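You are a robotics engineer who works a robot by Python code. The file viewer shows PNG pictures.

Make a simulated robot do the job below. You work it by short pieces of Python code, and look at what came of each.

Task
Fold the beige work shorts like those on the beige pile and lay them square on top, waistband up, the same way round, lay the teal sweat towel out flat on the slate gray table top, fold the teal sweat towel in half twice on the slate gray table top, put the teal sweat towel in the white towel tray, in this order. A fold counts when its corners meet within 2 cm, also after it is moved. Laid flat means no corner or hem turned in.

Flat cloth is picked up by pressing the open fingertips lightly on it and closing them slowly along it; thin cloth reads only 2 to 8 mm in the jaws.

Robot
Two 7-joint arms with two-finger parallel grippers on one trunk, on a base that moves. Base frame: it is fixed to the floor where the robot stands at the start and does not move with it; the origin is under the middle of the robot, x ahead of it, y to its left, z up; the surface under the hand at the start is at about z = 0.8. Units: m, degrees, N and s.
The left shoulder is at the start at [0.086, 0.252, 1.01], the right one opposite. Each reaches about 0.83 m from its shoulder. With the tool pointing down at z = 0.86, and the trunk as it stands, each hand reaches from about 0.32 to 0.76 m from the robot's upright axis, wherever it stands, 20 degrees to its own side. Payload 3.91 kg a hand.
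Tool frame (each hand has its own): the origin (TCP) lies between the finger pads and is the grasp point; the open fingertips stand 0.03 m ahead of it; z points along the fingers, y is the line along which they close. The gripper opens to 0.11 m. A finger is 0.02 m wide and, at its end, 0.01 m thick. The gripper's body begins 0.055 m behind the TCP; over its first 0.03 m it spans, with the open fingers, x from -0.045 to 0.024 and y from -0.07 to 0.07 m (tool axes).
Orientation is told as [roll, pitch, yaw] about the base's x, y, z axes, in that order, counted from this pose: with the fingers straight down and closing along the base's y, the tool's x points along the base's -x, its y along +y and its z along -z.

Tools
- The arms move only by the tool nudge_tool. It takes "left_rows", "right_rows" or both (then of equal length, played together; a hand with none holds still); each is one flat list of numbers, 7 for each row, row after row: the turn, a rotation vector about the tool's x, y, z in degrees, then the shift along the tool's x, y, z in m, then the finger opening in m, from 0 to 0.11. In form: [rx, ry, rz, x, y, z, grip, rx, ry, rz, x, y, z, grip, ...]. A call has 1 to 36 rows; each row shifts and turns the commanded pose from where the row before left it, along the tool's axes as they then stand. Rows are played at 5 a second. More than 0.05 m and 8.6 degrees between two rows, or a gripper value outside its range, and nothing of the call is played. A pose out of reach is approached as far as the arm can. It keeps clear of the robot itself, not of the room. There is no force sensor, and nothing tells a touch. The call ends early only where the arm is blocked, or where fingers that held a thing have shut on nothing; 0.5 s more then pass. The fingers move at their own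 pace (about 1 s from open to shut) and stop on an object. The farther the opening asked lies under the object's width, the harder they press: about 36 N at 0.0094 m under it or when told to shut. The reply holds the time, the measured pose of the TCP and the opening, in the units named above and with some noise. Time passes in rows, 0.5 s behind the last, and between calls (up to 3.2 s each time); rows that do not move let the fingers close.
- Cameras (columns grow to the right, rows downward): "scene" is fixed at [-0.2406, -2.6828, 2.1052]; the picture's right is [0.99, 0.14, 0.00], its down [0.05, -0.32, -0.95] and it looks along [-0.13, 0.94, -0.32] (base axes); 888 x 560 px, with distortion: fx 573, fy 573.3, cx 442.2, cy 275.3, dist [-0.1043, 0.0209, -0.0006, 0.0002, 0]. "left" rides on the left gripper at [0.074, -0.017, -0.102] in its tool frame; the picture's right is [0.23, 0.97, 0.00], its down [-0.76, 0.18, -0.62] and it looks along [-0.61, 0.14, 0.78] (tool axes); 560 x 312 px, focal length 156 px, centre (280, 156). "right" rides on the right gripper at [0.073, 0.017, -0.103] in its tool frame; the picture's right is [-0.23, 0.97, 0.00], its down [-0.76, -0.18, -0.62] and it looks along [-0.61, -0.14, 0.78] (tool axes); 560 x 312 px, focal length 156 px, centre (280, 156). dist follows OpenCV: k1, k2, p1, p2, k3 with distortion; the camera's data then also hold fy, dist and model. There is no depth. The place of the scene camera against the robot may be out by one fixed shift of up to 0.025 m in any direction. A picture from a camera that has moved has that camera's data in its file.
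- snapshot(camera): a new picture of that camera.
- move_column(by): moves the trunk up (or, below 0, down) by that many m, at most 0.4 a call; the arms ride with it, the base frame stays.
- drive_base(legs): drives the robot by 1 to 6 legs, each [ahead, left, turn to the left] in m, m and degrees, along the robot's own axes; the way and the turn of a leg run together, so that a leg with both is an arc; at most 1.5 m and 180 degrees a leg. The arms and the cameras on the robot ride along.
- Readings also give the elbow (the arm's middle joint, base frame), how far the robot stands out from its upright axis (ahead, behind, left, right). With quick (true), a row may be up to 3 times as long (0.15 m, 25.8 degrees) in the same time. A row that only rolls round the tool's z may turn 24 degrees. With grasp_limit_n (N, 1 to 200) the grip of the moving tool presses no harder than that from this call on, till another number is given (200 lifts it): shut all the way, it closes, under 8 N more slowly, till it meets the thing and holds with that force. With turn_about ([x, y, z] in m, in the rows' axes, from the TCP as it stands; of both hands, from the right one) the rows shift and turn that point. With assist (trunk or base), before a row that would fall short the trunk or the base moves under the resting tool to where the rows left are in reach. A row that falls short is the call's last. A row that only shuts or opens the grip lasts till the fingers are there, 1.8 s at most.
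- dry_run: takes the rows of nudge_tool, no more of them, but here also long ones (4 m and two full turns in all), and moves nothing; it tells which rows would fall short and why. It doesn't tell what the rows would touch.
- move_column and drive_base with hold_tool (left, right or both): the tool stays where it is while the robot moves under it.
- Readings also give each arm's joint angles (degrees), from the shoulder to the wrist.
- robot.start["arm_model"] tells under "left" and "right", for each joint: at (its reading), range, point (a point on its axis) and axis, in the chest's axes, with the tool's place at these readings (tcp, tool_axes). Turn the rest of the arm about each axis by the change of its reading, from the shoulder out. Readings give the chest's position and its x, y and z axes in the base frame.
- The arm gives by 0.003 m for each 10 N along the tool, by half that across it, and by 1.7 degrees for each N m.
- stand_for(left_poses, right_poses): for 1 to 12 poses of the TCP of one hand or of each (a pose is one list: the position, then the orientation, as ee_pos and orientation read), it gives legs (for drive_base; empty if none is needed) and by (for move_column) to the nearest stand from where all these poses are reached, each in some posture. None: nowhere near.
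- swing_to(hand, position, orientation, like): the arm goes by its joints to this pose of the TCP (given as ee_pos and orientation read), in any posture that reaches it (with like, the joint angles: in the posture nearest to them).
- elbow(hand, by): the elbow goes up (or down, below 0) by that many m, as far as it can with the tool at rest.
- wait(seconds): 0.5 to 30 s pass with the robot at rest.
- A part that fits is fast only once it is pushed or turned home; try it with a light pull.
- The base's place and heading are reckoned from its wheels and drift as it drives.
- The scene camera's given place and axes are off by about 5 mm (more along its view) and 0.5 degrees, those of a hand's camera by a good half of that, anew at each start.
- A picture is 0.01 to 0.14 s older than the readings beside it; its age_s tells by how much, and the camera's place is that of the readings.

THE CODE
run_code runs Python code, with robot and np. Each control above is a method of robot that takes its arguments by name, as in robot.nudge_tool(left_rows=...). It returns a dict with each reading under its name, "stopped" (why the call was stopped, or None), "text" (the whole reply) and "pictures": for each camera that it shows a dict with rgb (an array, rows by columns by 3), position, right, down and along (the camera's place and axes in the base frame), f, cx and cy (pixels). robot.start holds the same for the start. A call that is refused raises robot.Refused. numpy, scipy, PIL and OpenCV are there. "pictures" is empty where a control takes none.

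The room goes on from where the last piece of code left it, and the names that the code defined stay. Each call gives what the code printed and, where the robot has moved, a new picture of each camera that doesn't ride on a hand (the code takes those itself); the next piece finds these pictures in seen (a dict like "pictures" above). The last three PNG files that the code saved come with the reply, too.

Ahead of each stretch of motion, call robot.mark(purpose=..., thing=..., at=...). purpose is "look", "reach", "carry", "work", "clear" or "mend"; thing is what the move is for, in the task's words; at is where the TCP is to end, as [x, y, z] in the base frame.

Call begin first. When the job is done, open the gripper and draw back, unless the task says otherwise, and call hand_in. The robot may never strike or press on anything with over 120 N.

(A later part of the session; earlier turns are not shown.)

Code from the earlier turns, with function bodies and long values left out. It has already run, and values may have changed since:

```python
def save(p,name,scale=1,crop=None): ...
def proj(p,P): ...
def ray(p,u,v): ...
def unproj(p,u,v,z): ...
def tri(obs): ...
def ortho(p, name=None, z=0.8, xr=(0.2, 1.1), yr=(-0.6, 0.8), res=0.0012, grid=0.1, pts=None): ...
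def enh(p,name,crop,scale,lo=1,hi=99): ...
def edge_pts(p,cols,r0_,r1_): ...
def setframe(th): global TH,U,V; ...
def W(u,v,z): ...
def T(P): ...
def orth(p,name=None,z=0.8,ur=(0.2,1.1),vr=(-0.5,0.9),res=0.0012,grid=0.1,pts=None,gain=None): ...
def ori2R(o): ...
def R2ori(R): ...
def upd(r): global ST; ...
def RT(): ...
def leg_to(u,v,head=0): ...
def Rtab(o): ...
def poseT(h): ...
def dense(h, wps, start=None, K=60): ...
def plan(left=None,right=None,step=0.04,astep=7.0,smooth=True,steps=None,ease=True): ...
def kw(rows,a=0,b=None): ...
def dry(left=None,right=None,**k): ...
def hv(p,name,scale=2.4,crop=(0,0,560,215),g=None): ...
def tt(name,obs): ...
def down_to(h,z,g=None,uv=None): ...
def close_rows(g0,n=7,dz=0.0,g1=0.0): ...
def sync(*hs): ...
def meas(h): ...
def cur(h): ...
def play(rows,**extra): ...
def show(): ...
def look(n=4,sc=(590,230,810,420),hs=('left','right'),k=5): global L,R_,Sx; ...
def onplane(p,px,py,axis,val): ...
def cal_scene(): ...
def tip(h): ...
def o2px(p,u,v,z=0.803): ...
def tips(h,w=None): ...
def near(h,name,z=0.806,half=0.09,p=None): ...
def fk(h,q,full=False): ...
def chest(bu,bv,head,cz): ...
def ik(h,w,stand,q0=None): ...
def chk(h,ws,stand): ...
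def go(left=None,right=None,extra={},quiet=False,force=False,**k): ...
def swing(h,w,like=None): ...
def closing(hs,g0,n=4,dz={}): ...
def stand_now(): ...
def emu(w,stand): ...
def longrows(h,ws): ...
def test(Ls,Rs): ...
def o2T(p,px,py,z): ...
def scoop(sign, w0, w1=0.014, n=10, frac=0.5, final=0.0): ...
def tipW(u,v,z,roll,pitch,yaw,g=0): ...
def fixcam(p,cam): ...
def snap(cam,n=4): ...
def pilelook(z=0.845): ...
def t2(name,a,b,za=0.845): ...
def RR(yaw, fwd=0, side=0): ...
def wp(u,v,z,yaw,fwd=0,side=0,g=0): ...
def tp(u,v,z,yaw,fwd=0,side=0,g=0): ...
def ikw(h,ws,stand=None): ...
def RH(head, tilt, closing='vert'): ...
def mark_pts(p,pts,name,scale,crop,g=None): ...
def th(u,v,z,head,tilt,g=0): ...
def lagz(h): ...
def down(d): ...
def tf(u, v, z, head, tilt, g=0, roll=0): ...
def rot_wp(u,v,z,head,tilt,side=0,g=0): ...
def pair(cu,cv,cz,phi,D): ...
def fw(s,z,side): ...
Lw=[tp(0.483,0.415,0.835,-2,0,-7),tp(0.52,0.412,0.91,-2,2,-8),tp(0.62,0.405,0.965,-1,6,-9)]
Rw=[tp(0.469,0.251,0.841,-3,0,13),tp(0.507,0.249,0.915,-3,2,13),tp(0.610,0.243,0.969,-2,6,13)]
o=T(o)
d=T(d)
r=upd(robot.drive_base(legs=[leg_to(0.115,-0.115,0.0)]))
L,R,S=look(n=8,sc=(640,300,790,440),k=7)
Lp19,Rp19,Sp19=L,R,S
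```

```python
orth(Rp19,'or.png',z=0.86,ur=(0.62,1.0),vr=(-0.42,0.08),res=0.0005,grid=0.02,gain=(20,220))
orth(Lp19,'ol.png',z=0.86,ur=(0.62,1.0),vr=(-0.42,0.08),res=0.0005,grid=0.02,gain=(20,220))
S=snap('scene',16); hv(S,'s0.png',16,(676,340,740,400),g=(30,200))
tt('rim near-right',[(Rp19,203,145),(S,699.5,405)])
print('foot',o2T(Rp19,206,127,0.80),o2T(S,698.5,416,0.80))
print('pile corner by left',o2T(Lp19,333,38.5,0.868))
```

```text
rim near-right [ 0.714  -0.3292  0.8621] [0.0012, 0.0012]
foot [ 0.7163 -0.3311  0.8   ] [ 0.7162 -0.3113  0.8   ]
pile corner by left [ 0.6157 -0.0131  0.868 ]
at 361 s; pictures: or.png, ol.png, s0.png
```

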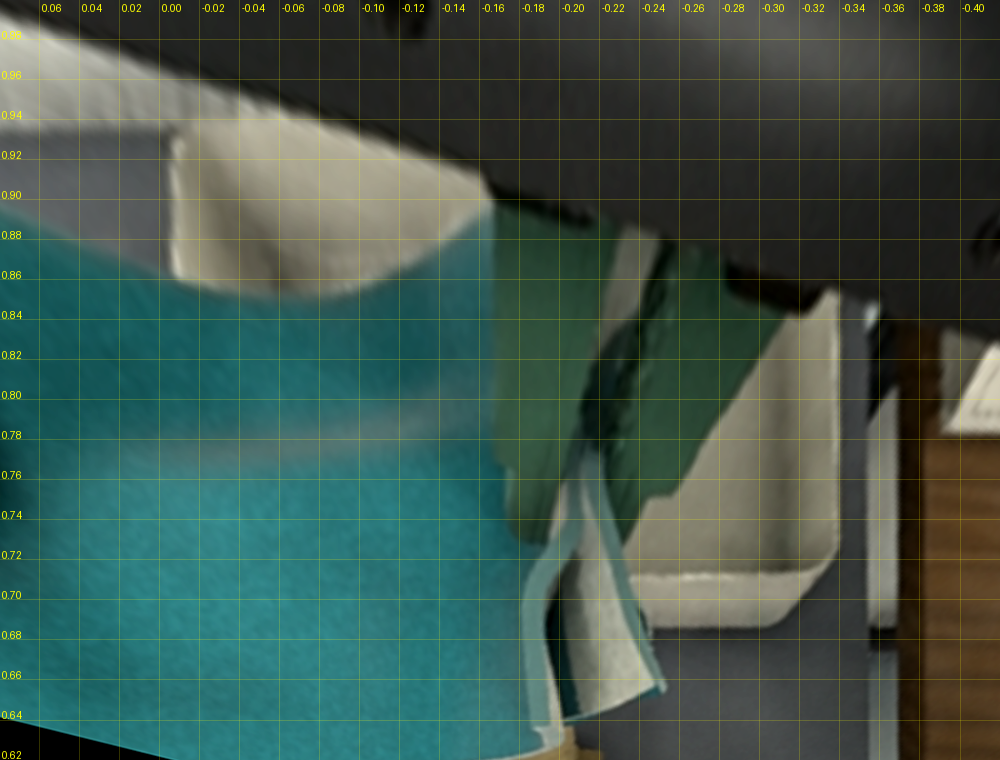

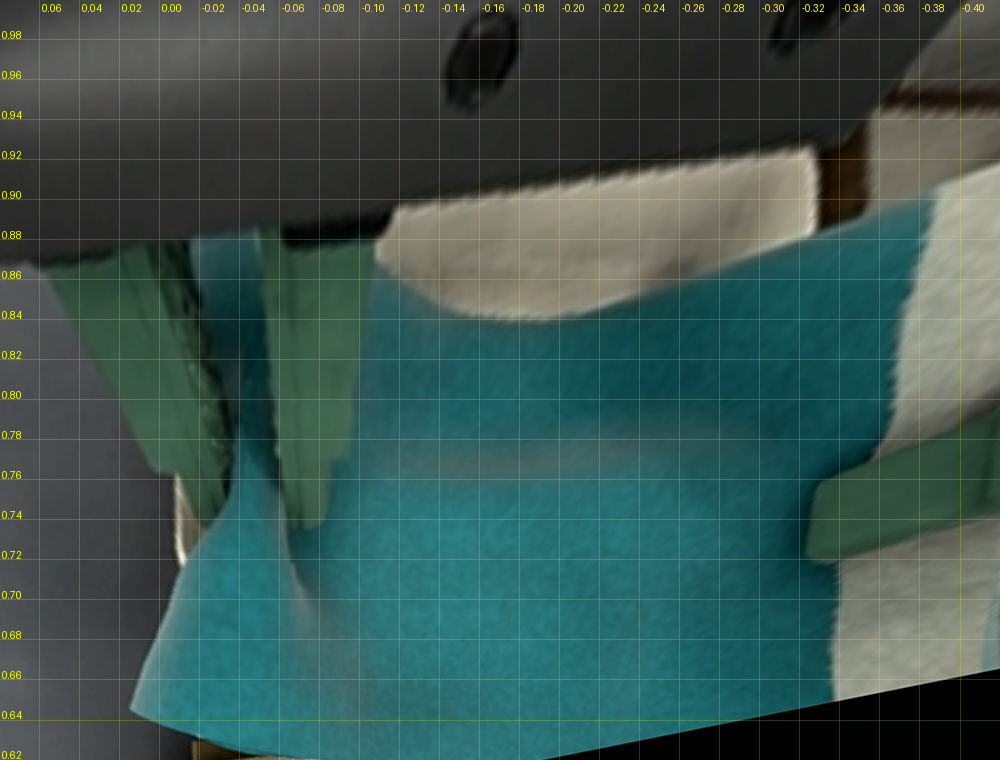

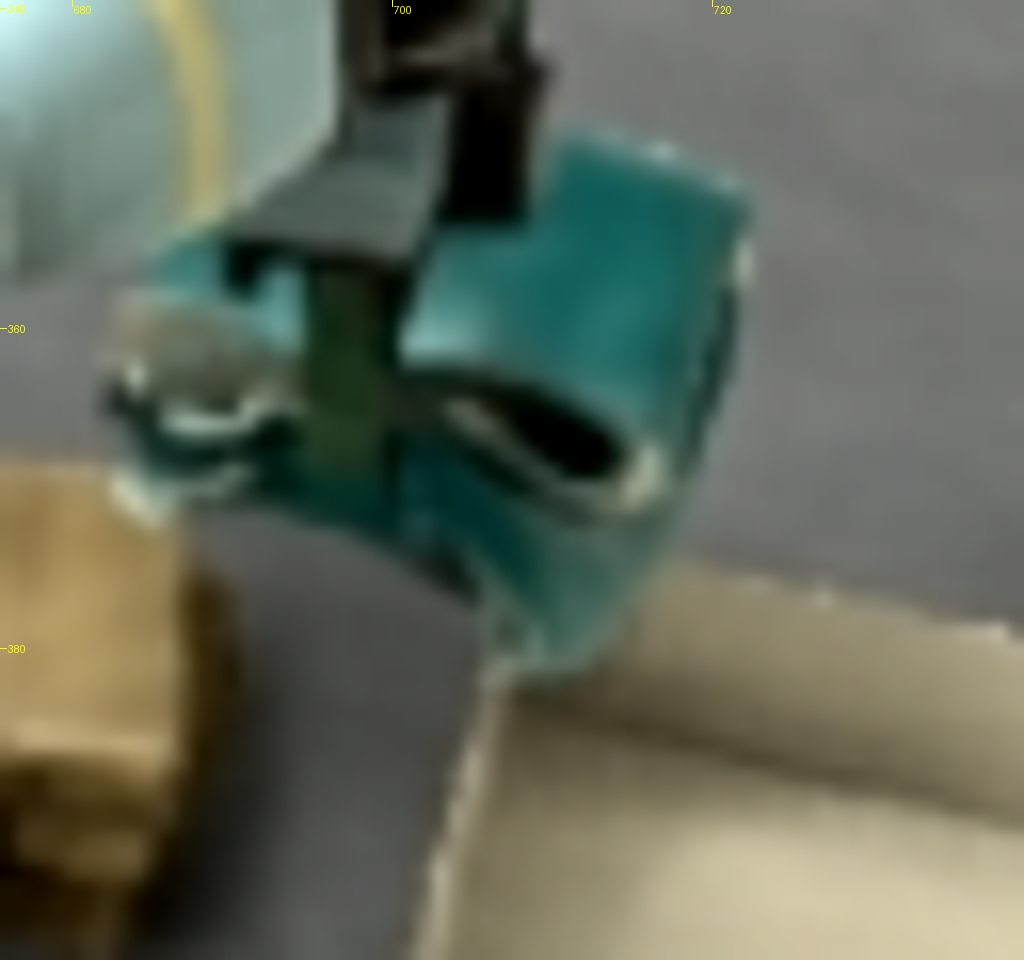

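```python
path=[(0.775,0.962,12,0.164),(0.825,0.92,18,0.164),(0.832,0.872,17,0.165),(0.808,0.840,12,0.167),(0.795,0.822,9,0.168)]
Lw=[tp(u+0.013,-0.171+D/2,z-0.004,-1.5,f,-8) for u,z,f,D in path]; Rw=[tp(u,-0.171-D/2,z,-2.5,f,12) for u,z,f,D in path]
ikw('left',Lw); ikw('right',Rw); print(test(Lw,Rw))
# clearance of the gripper bodies to the rim
for w in (Lw[-1],Rw[-1]):
    p,Rm,_=w; c=np.array([p+Rm@np.array([x,y,-0.055]) for x in(-0.045,0.024) for y in(-0.07,0.07)]); print(c.round(3).tolist(),'cam',(p+Rm@np.array([0.074,0,-0.102])).round(3))
```

```text
left [0.782, -0.085, 0.987, -7.681, -12.205, -1.52] OK  [121, 9, -85, 55, 87, -83, 45] elb [0.51 0.14 1.13] wr [ 0.74 -0.06  1.17]
   left [0.829, -0.085, 0.944, -7.514, -18.202, -1.564] OK  [117, 4, -87, 42, 83, -74, 37] elb [0.51 0.11 1.11] wr [ 0.77 -0.06  1.12]
   left [0.836, -0.084, 0.896, -7.543, -17.203, -1.555] OK  [113, 0, -87, 35, 82, -70, 33] elb [0.51 0.09 1.09] wr [ 0.78 -0.06  1.08]
   left [0.815, -0.083, 0.865, -7.681, -12.205, -1.52] OK  [111, 2, -87, 38, 84, -72, 34] elb [0.51 0.1  1.07] wr [ 0.78 -0.06  1.05]
   left [0.803, -0.083, 0.847, -7.762, -9.206, -1.505] OK  [109, 2, -87, 38, 85, -73, 34] elb [0.51 0.1  1.06] wr [ 0.77 -0.06  1.03]
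   right [0.769, -0.259, 0.991, 12.508, -11.469, -2.495] OK  [121, 23, -85, 68, -89, 81, -135] elb [ 0.49 -0.49  1.13] wr [ 0.73 -0.3   1.17]
   right [0.816, -0.259, 0.948, 12.781, -17.463, -2.564] OK  [117, 19, -86, 58, -93, 72, -141] elb [ 0.5  -0.46  1.11] wr [ 0.76 -0.3   1.12]
   right [0.823, -0.26, 0.9, 12.734, -16.464, -2.55] OK  [113, 17, -87, 53, -94, 69, -144] elb [ 0.5  -0.45  1.08] wr [ 0.77 -0.3   1.08]
   right [0.802, -0.261, 0.869, 12.508, -11.469, -2.495] OK  [110, 18, -87, 55, -92, 70, -143] elb [ 0.5  -0.46  1.07] wr [ 0.76 -0.3   1.05]
   right [0.79, -0.261, 0.851, 12.376, -8.472, -2.472] OK  [109, 18, -88, 55, -91, 71, -143] elb [ 0.5  -0.46  1.06] wr [ 0.76 -0.3   1.03]
every row is in reach
[[0.836, -0.146, 0.918], [0.843, -0.007, 0.899], [0.768, -0.144, 0.907], [0.774, -0.005, 0.888]] cam [ 0.715 -0.067  0.935]
[[0.826, -0.343, 0.896], [0.827, -0.206, 0.926], [0.758, -0.34, 0.886], [0.759, -0.203, 0.915]] cam [ 0.702 -0.279  0.939]
at 361 s; pictures: scene
```

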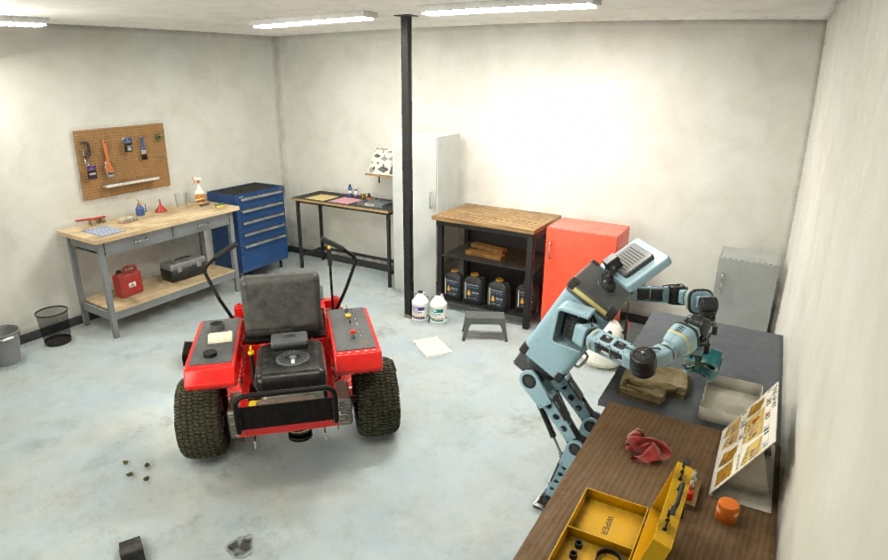

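```python
robot.mark(purpose="carry",thing="teal sweat towel",at=W(*Rw[-1][0]).tolist())
go(Lw,Rw,steps=[0.03,0.025,0.018,0.012,0.009])
L,R,S=look(n=8,sc=(690,350,780,430),k=11)
```

```text
left [ 0.8029 -0.0838  0.8471] [-7.8 -9.3 -1.5] lag mm [-0.5 -1.  -0.2] w 0.0123 q [108.9, 2.6, -80.1, 40.4, 77.0, -76.0, 35.4]
right [ 0.7908 -0.2616  0.8523] [12.4 -8.4 -2.5] lag mm [ 0.4 -0.4  1.3] w 0.0088 q [104.3, 17.6, -72.0, 56.3, -104.5, 78.6, -143.3]
base [ 0.114 -0.128] -0.6 t 364.2 stopped None chest [ 0.163 -0.127  1.116] [-0.369, 0.145]
at 364 s; pictures: scene, l.png, r.png, s.png
```

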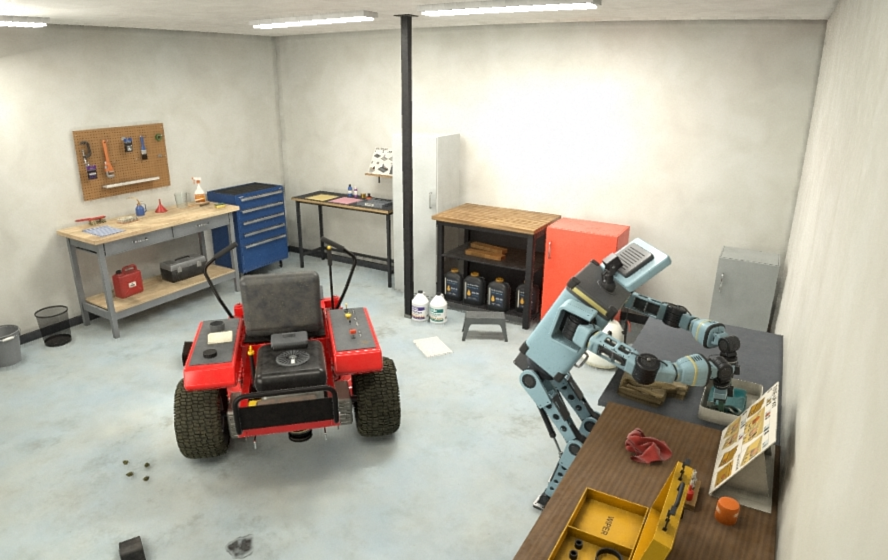

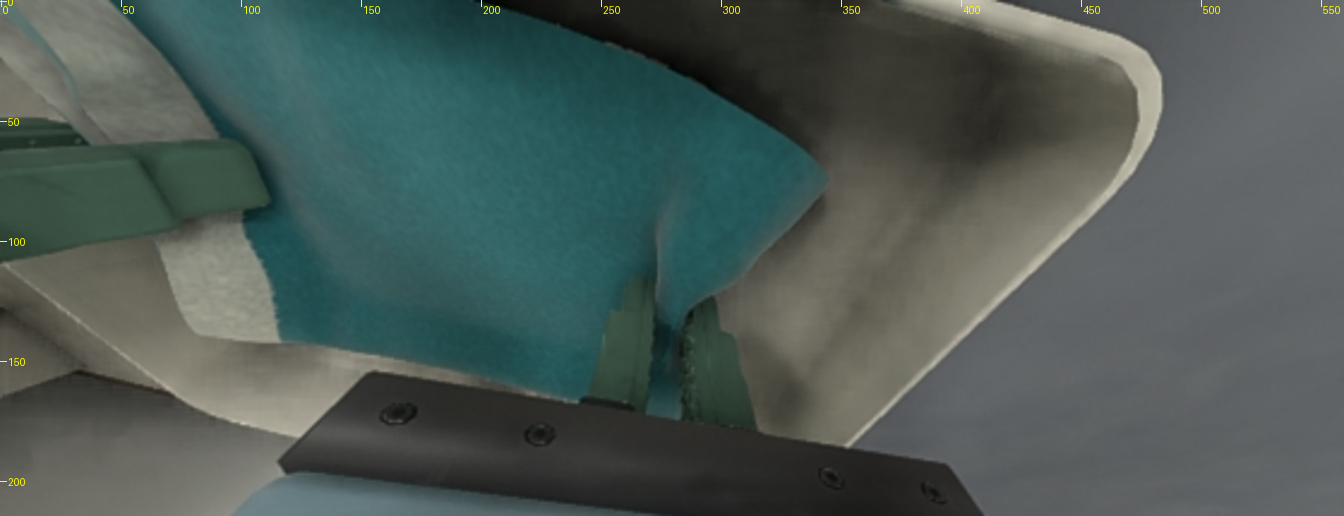

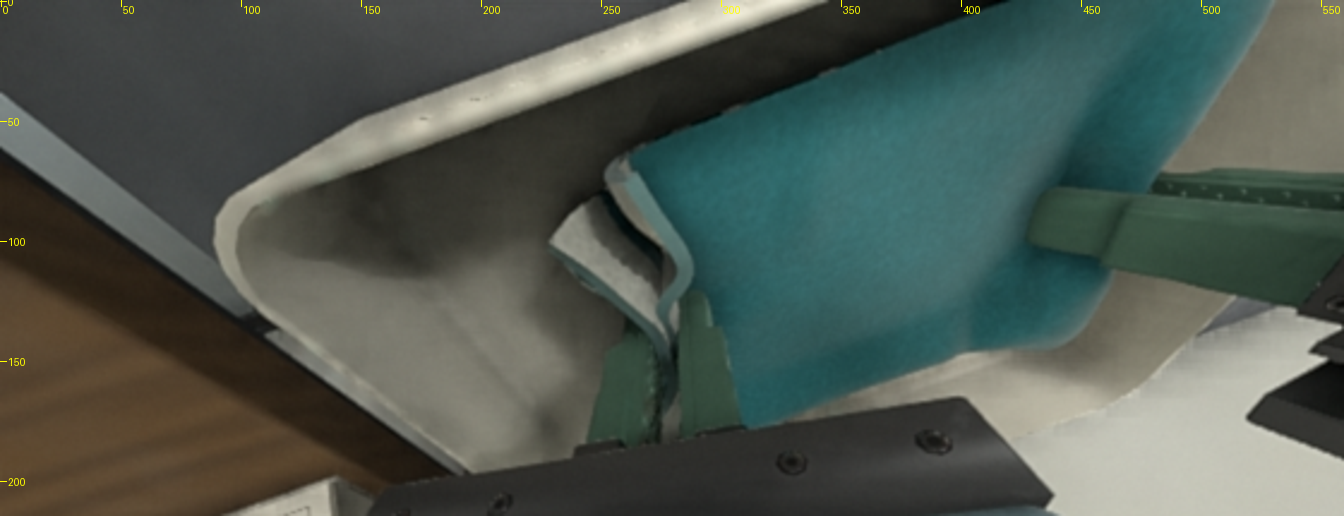

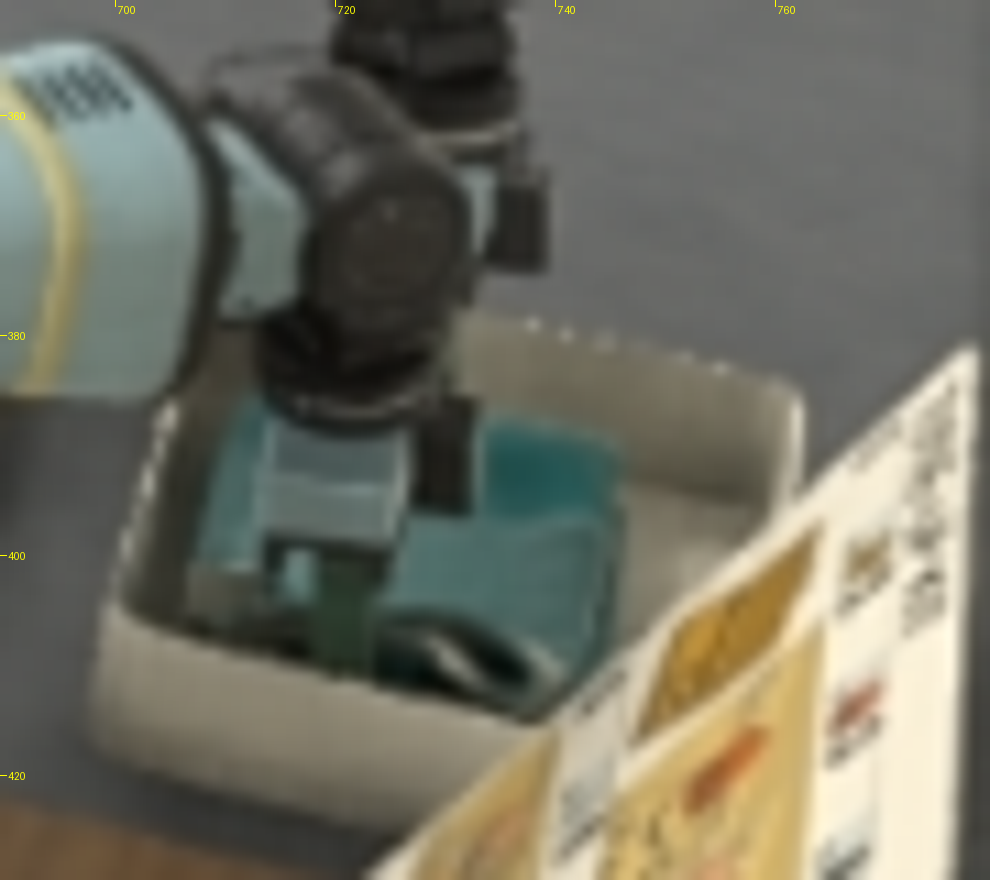

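```python
vl,vr=-0.087,-0.255
Lw=[tp(0.808,vl+0.006,0.820,-1.5,9,-7,0.024),tp(0.808,vl+0.013,0.824,-1.5,9,-6,0.038),tp(0.808,vl+0.026,0.842,-1.5,9,-4,0.038),tp(0.805,vl+0.022,0.885,-1.5,10,-4,0.038),tp(0.79,vl+0.005,0.935,-1.5,10,-5,0.05)]
Rw=[tp(0.795,vr-0.007,0.825,-2.5,9,11,0.022),tp(0.795,vr-0.014,0.829,-2.5,9,9,0.036),tp(0.795,vr-0.027,0.846,-2.5,9,6,0.036),tp(0.792,vr-0.025,0.889,-2.5,9,6,0.036),tp(0.775,vr-0.03,0.925,-2.5,6,8,0.06)]
ikw('left',Lw)
robot.mark(purpose="clear",thing="teal sweat towel",at=W(*Rw[-1][0]).tolist())
go(Lw,Rw,steps=[0.004,0.005,0.009,0.022,0.028])
L,R,S=look(n=10,sc=(690,350,780,430),k=11); Lp20,Rp20,Sp20=L,R,S
```

```text
left [0.803, -0.077, 0.849, -6.762, -9.18, -1.508] OK  [109, 2, -88, 38, 84, -74, 35] elb [0.51 0.1  1.06] wr [ 0.77 -0.05  1.04]
   left [0.803, -0.071, 0.853, -5.762, -9.154, -1.511] OK  [110, 3, -88, 39, 84, -75, 35] elb [0.51 0.11 1.07] wr [ 0.77 -0.05  1.04]
   left [0.803, -0.059, 0.872, -3.762, -9.102, -1.515] OK  [112, 5, -89, 42, 83, -77, 36] elb [0.51 0.12 1.08] wr [ 0.77 -0.05  1.06]
   left [0.8, -0.063, 0.914, -3.735, -10.101, -1.52] OK  [115, 6, -88, 46, 84, -80, 39] elb [0.51 0.13 1.1 ] wr [ 0.77 -0.05  1.1 ]
   left [0.785, -0.079, 0.964, -4.735, -10.127, -1.518] OK  [119, 7, -86, 51, 86, -84, 43] elb [0.51 0.13 1.12] wr [ 0.75 -0.06  1.15]
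left [ 0.7849 -0.0801  0.9643] [ -5.  -10.1  -1.4] lag mm [ 0.1 -0.7 -0.1] w 0.05 q [119.3, 7.2, -79.2, 52.9, 79.8, -87.7, 43.7]
right [ 0.7721 -0.2897  0.9546] [ 8.2 -5.7 -2.7] lag mm [ 0.2 -0.5  0.1] w 0.0598 q [113.6, 21.8, -70.7, 62.9, -100.4, 92.9, -139.2]
base [ 0.114 -0.128] -0.6 t 366.6 stopped None chest [ 0.164 -0.127  1.114] [-0.369, 0.145]
at 367 s; pictures: scene, l.png, r.png, s.png
```

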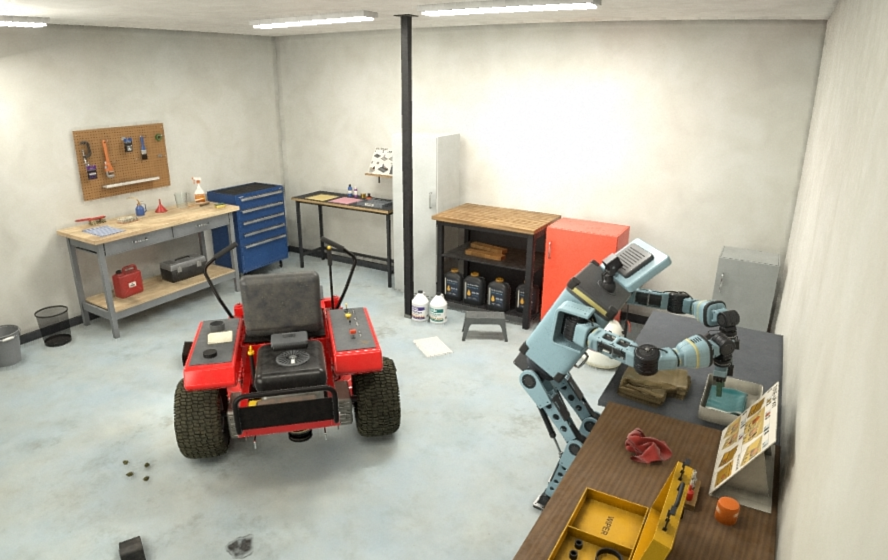

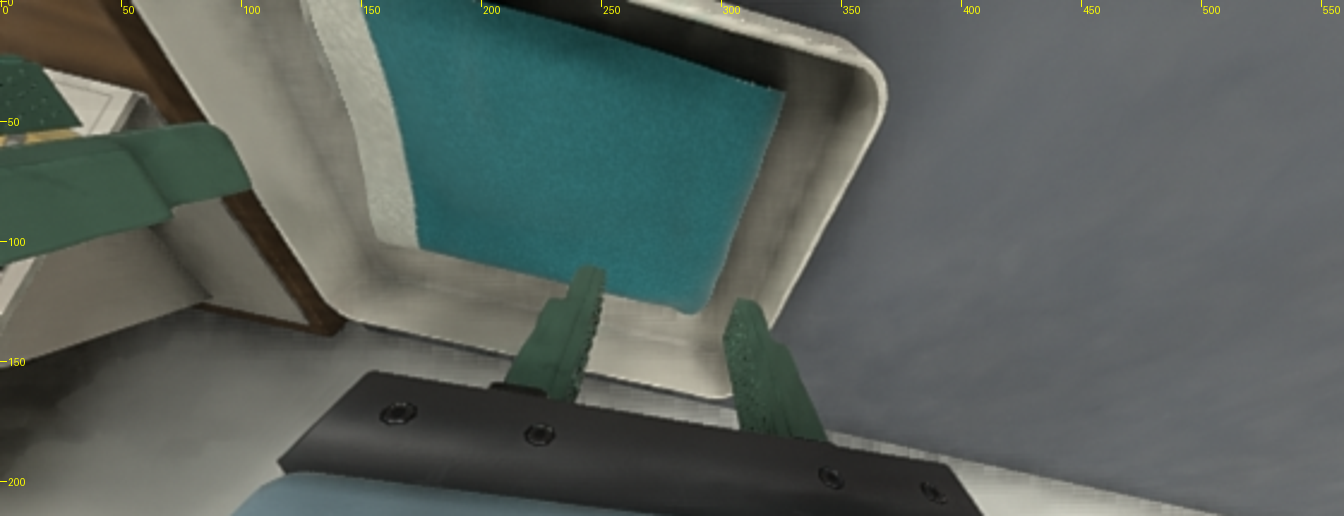

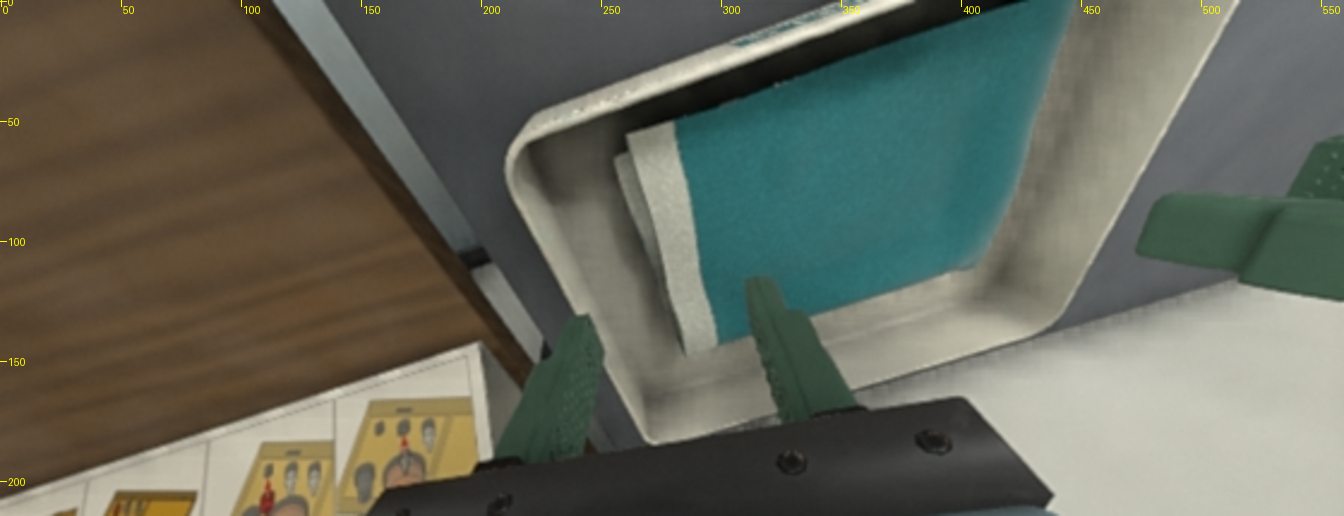

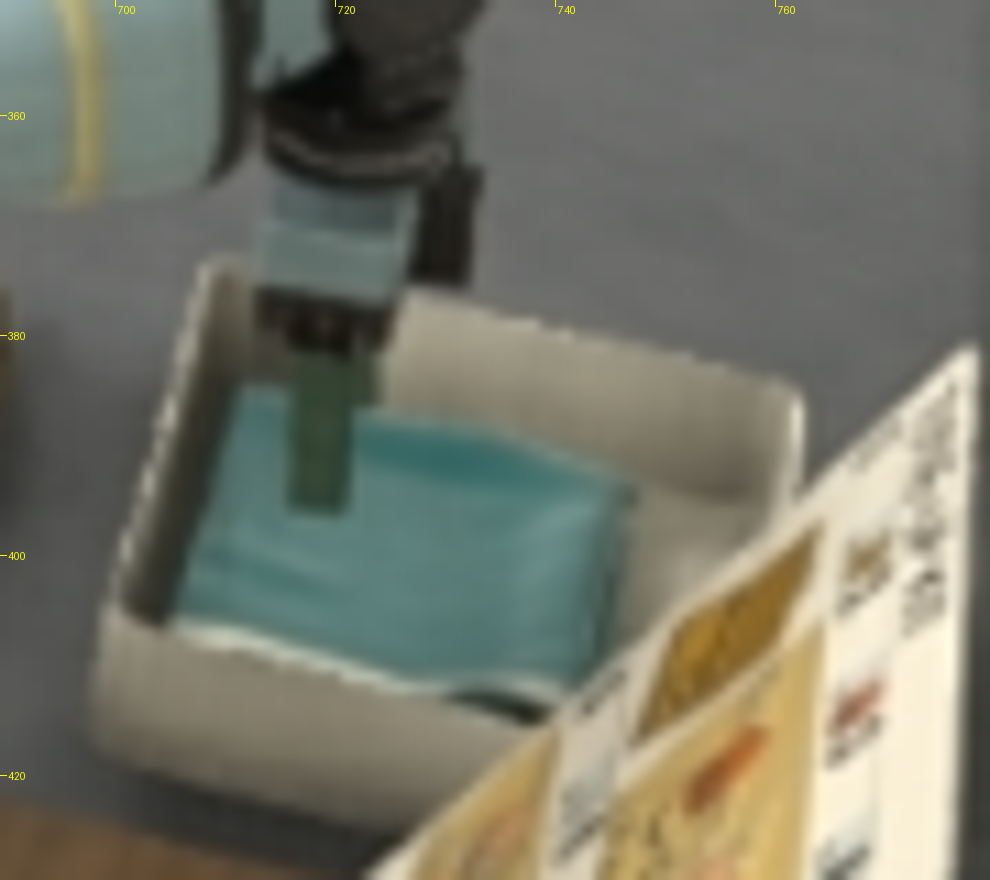

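```python
Rp20=snap('right',24)
hv(Rp20,'r.png',14,(235,35,315,115),g=(10,170))
orth(Rp20,'or.png',z=0.82,ur=(0.69,0.93),vr=(-0.35,0.0),res=0.0003,grid=0.02,gain=(10,190))
print(T(Rp20['position']))
for nm,px,z in (('C3',(261,55),0.826),('C4',(256,65),0.818)): print(nm,o2T(Rp20,*px,z))
```

```text
[ 0.6889233  -0.28435046  1.0502    ]
C3 [ 0.7282 -0.2806  0.826 ]
C4 [ 0.7382 -0.2904  0.818 ]
at 367 s; pictures: r.png, or.png
```

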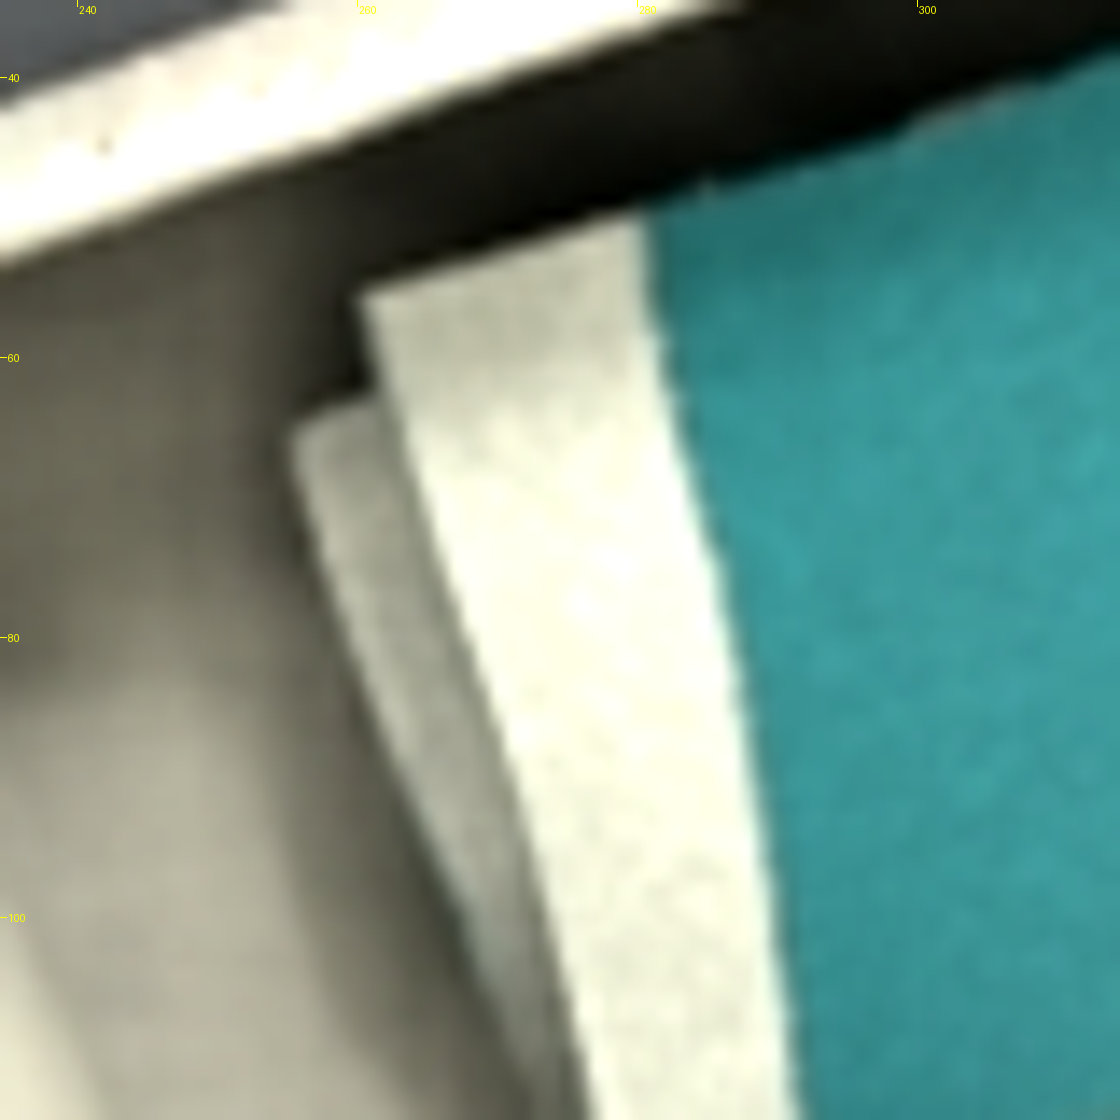

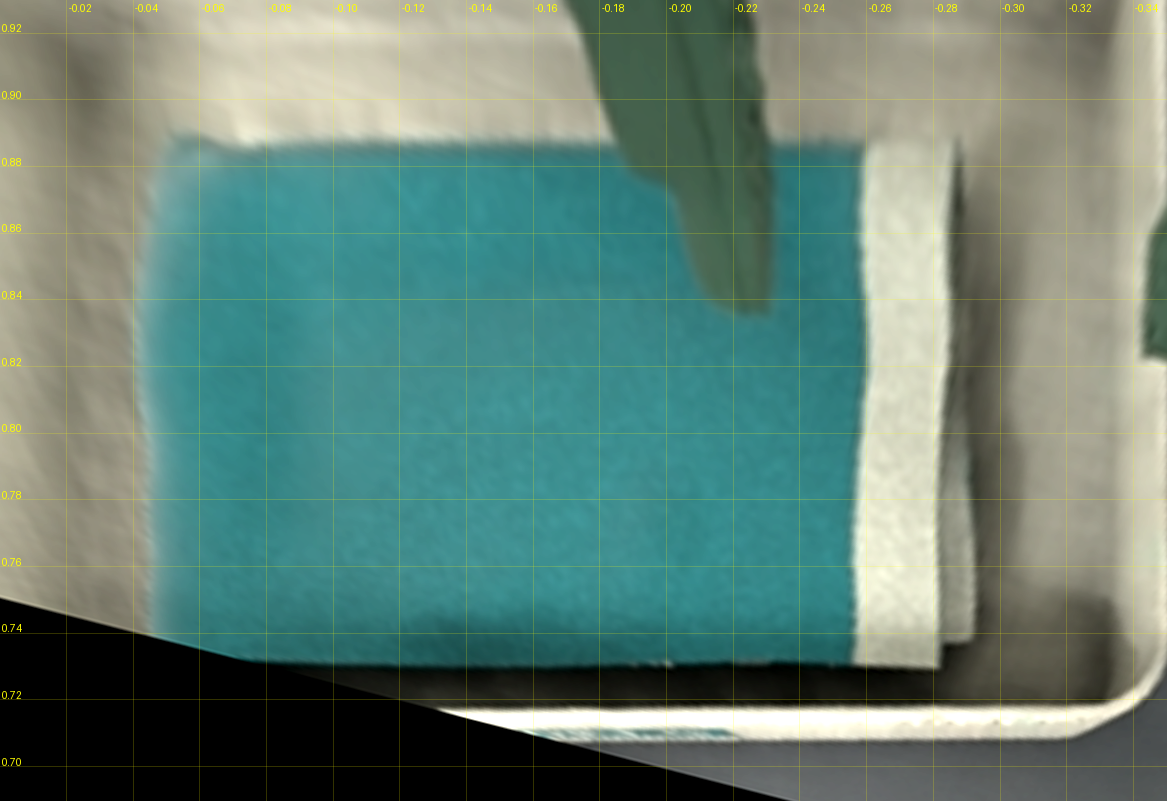

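```python
o,d=ray(Sp20,778,381); o=T(o); d=T(d); print('poster top-left',(o+d*(-0.433-o[1])/d[1]).round(3),'bottom-left',o2T(Rp20,200,143,0.80))
Rm=RR(0,0,20); cam=np.array([0.70,-0.44,1.018]); p=cam-Rm@np.array([0.073,0.017,-0.103])
Rw=[tp(0.772,-0.35,0.915,-1,3,14,0.06),(p,Rm,0.06)]
ikw('right',Rw); print(p)
robot.mark(purpose="look",thing="teal sweat towel",at=W(*p).tolist())
go(None,Rw,step=0.025)
Rp21=snap('right',24); hv(Rp21,'r.png')
x,y=o2px(Rp21,0.76,-0.285,0.815); x=int(x);y=int(y)
hv(Rp21,'r2.png',12,(x-45,max(y-45,0),x+45,y+55),g=(5,170))
```

```text
poster top-left [ 0.968 -0.433  1.091] bottom-left [ 0.8314 -0.4339  0.8   ]
   right [0.77, -0.357, 0.944, 14.049, -2.758, -0.971] OK  [116, 30, -83, 59, -83, 86, -151] elb [ 0.48 -0.52  1.1 ] wr [ 0.76 -0.4   1.13]
   right [0.773, -0.421, 0.915, 20.0, 0.0, 0.0] OK  [112, 33, -81, 49, -78, 87, -165] elb [ 0.47 -0.54  1.09] wr [ 0.77 -0.49  1.09]
[ 0.773      -0.4207467   0.91539732]
left [ 0.785  -0.0802  0.9643] [ -5.  -10.1  -1.5] lag mm [ 0.1 -0.9 -0.1] w 0.05 q [119.3, 7.2, -79.2, 52.8, 79.9, -87.7, 43.5]
right [ 0.773  -0.4219  0.9153] [19.8  0.1  0. ] lag mm [ 0.  -1.2 -0.1] w 0.0598 q [108.2, 32.2, -65.0, 50.9, -90.3, 93.0, -163.4]
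base [ 0.114 -0.128] -0.6 t 368.3 stopped None chest [ 0.164 -0.127  1.114] [-0.369, 0.145]
at 368 s; pictures: scene, r.png, r2.png
```

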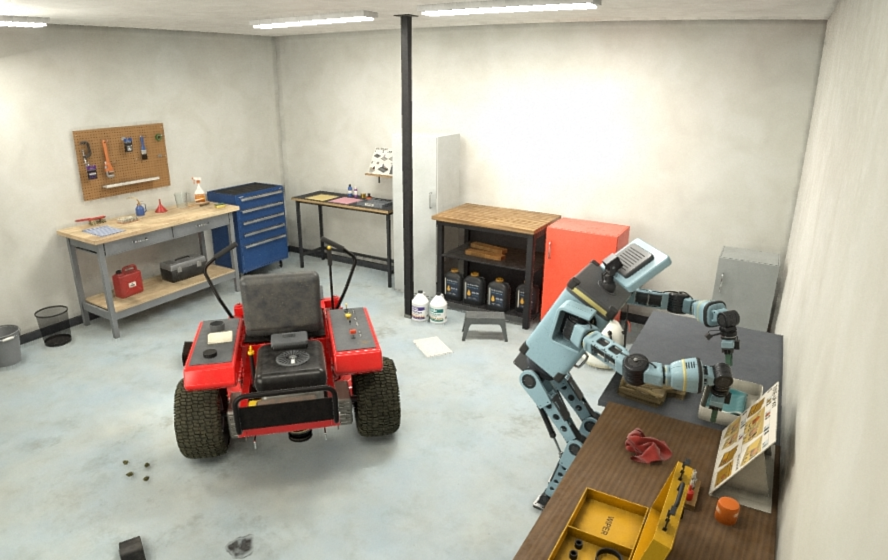

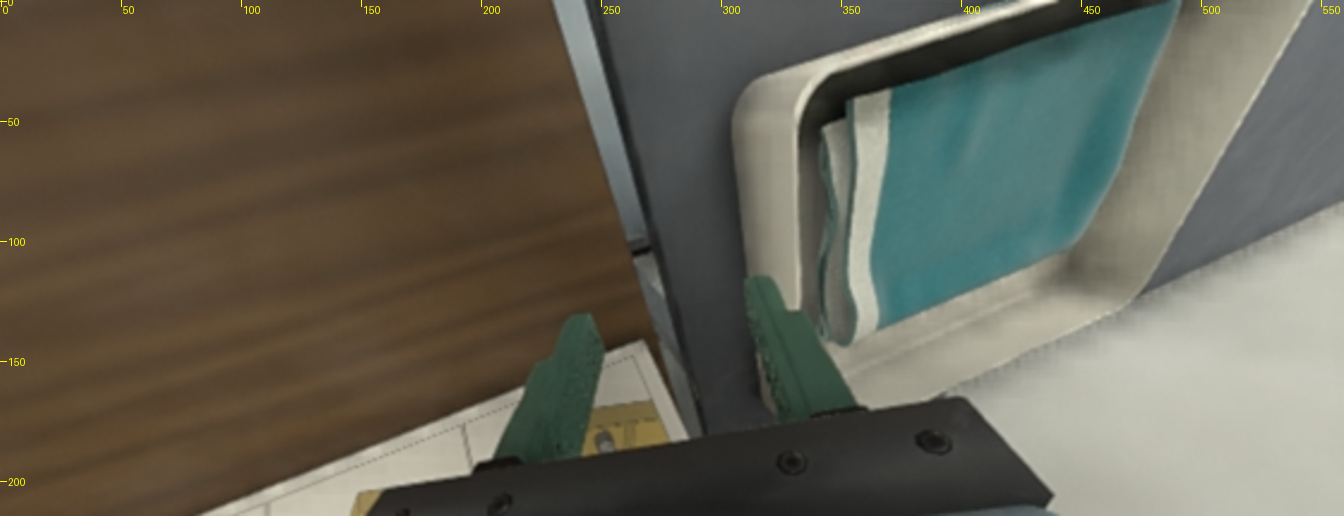

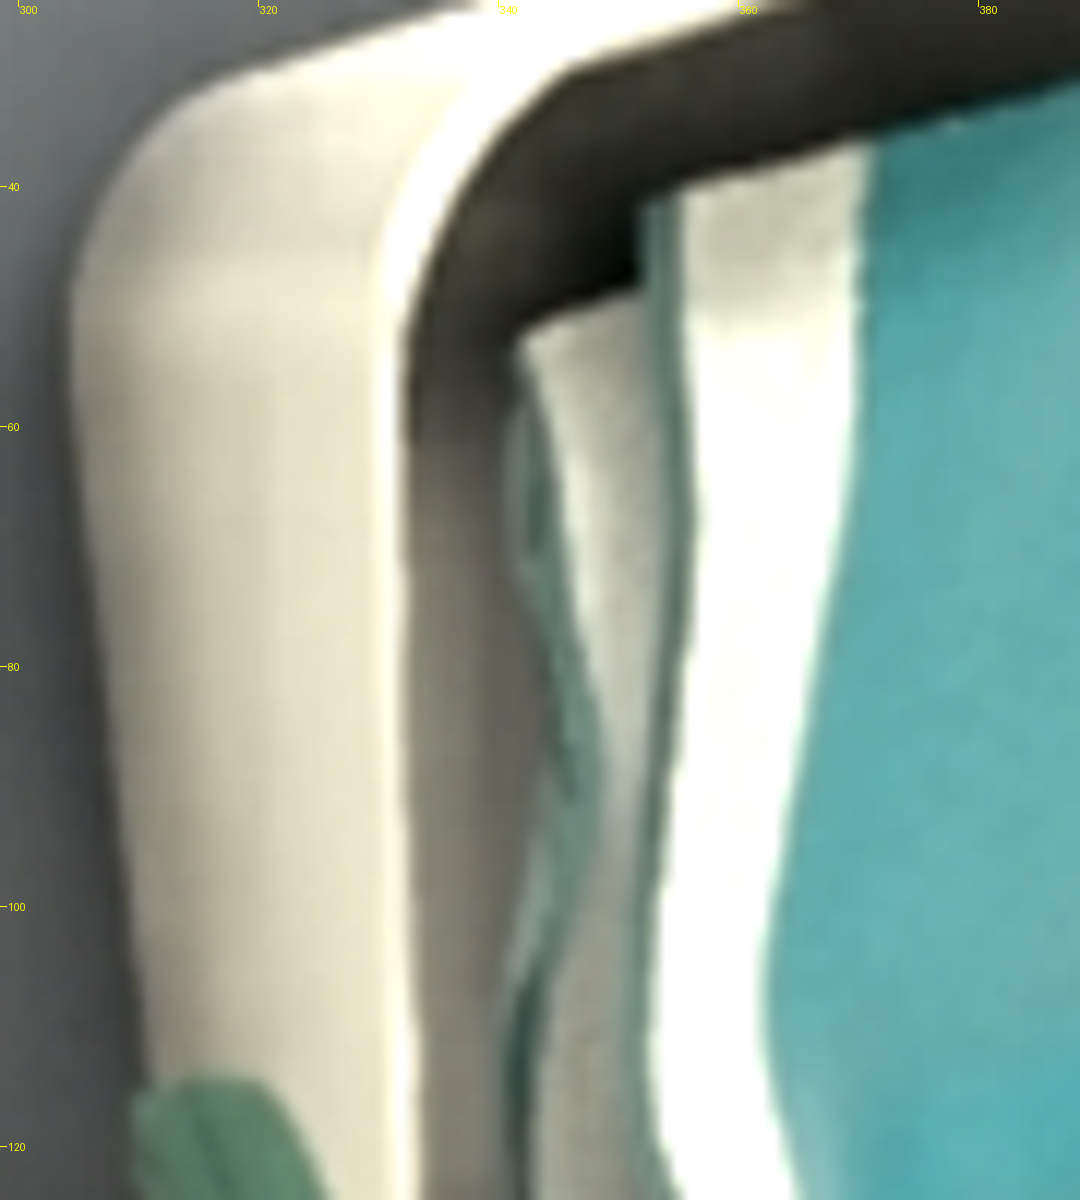

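```python
Rp21=snap('right',48)
mark_pts(Rp21,[(0.729,-0.285,0.808),(0.729,-0.27,0.808),(0.737,-0.285,0.813)],'r2.png',22,(332,28,377,78),g=(0,70))
tt('C3',[(Rp20,260.5,55.5),(Rp21,355,40.5)])
tt('C4',[(Rp20,255.5,65.5),(Rp21,342,53)])
print('C2 hem',o2T(Rp21,341,62,0.81),o2T(Rp21,341,110,0.81))
hv(Rp19,'r.png',14,(220,50,300,135),g=(10,190))
hv(Rp21,'r3.png',12,(325,85,385,160),g=(10,190))
```

```text
C3 [ 0.7279 -0.2813  0.8282] [0.0002, 0.0002]
C4 [ 0.7384 -0.2912  0.8175] [0.0003, 0.0003]
C2 hem [ 0.7499 -0.287   0.81  ] [ 0.82  -0.286  0.81 ]
at 368 s; pictures: r2.png, r.png, r3.png
```

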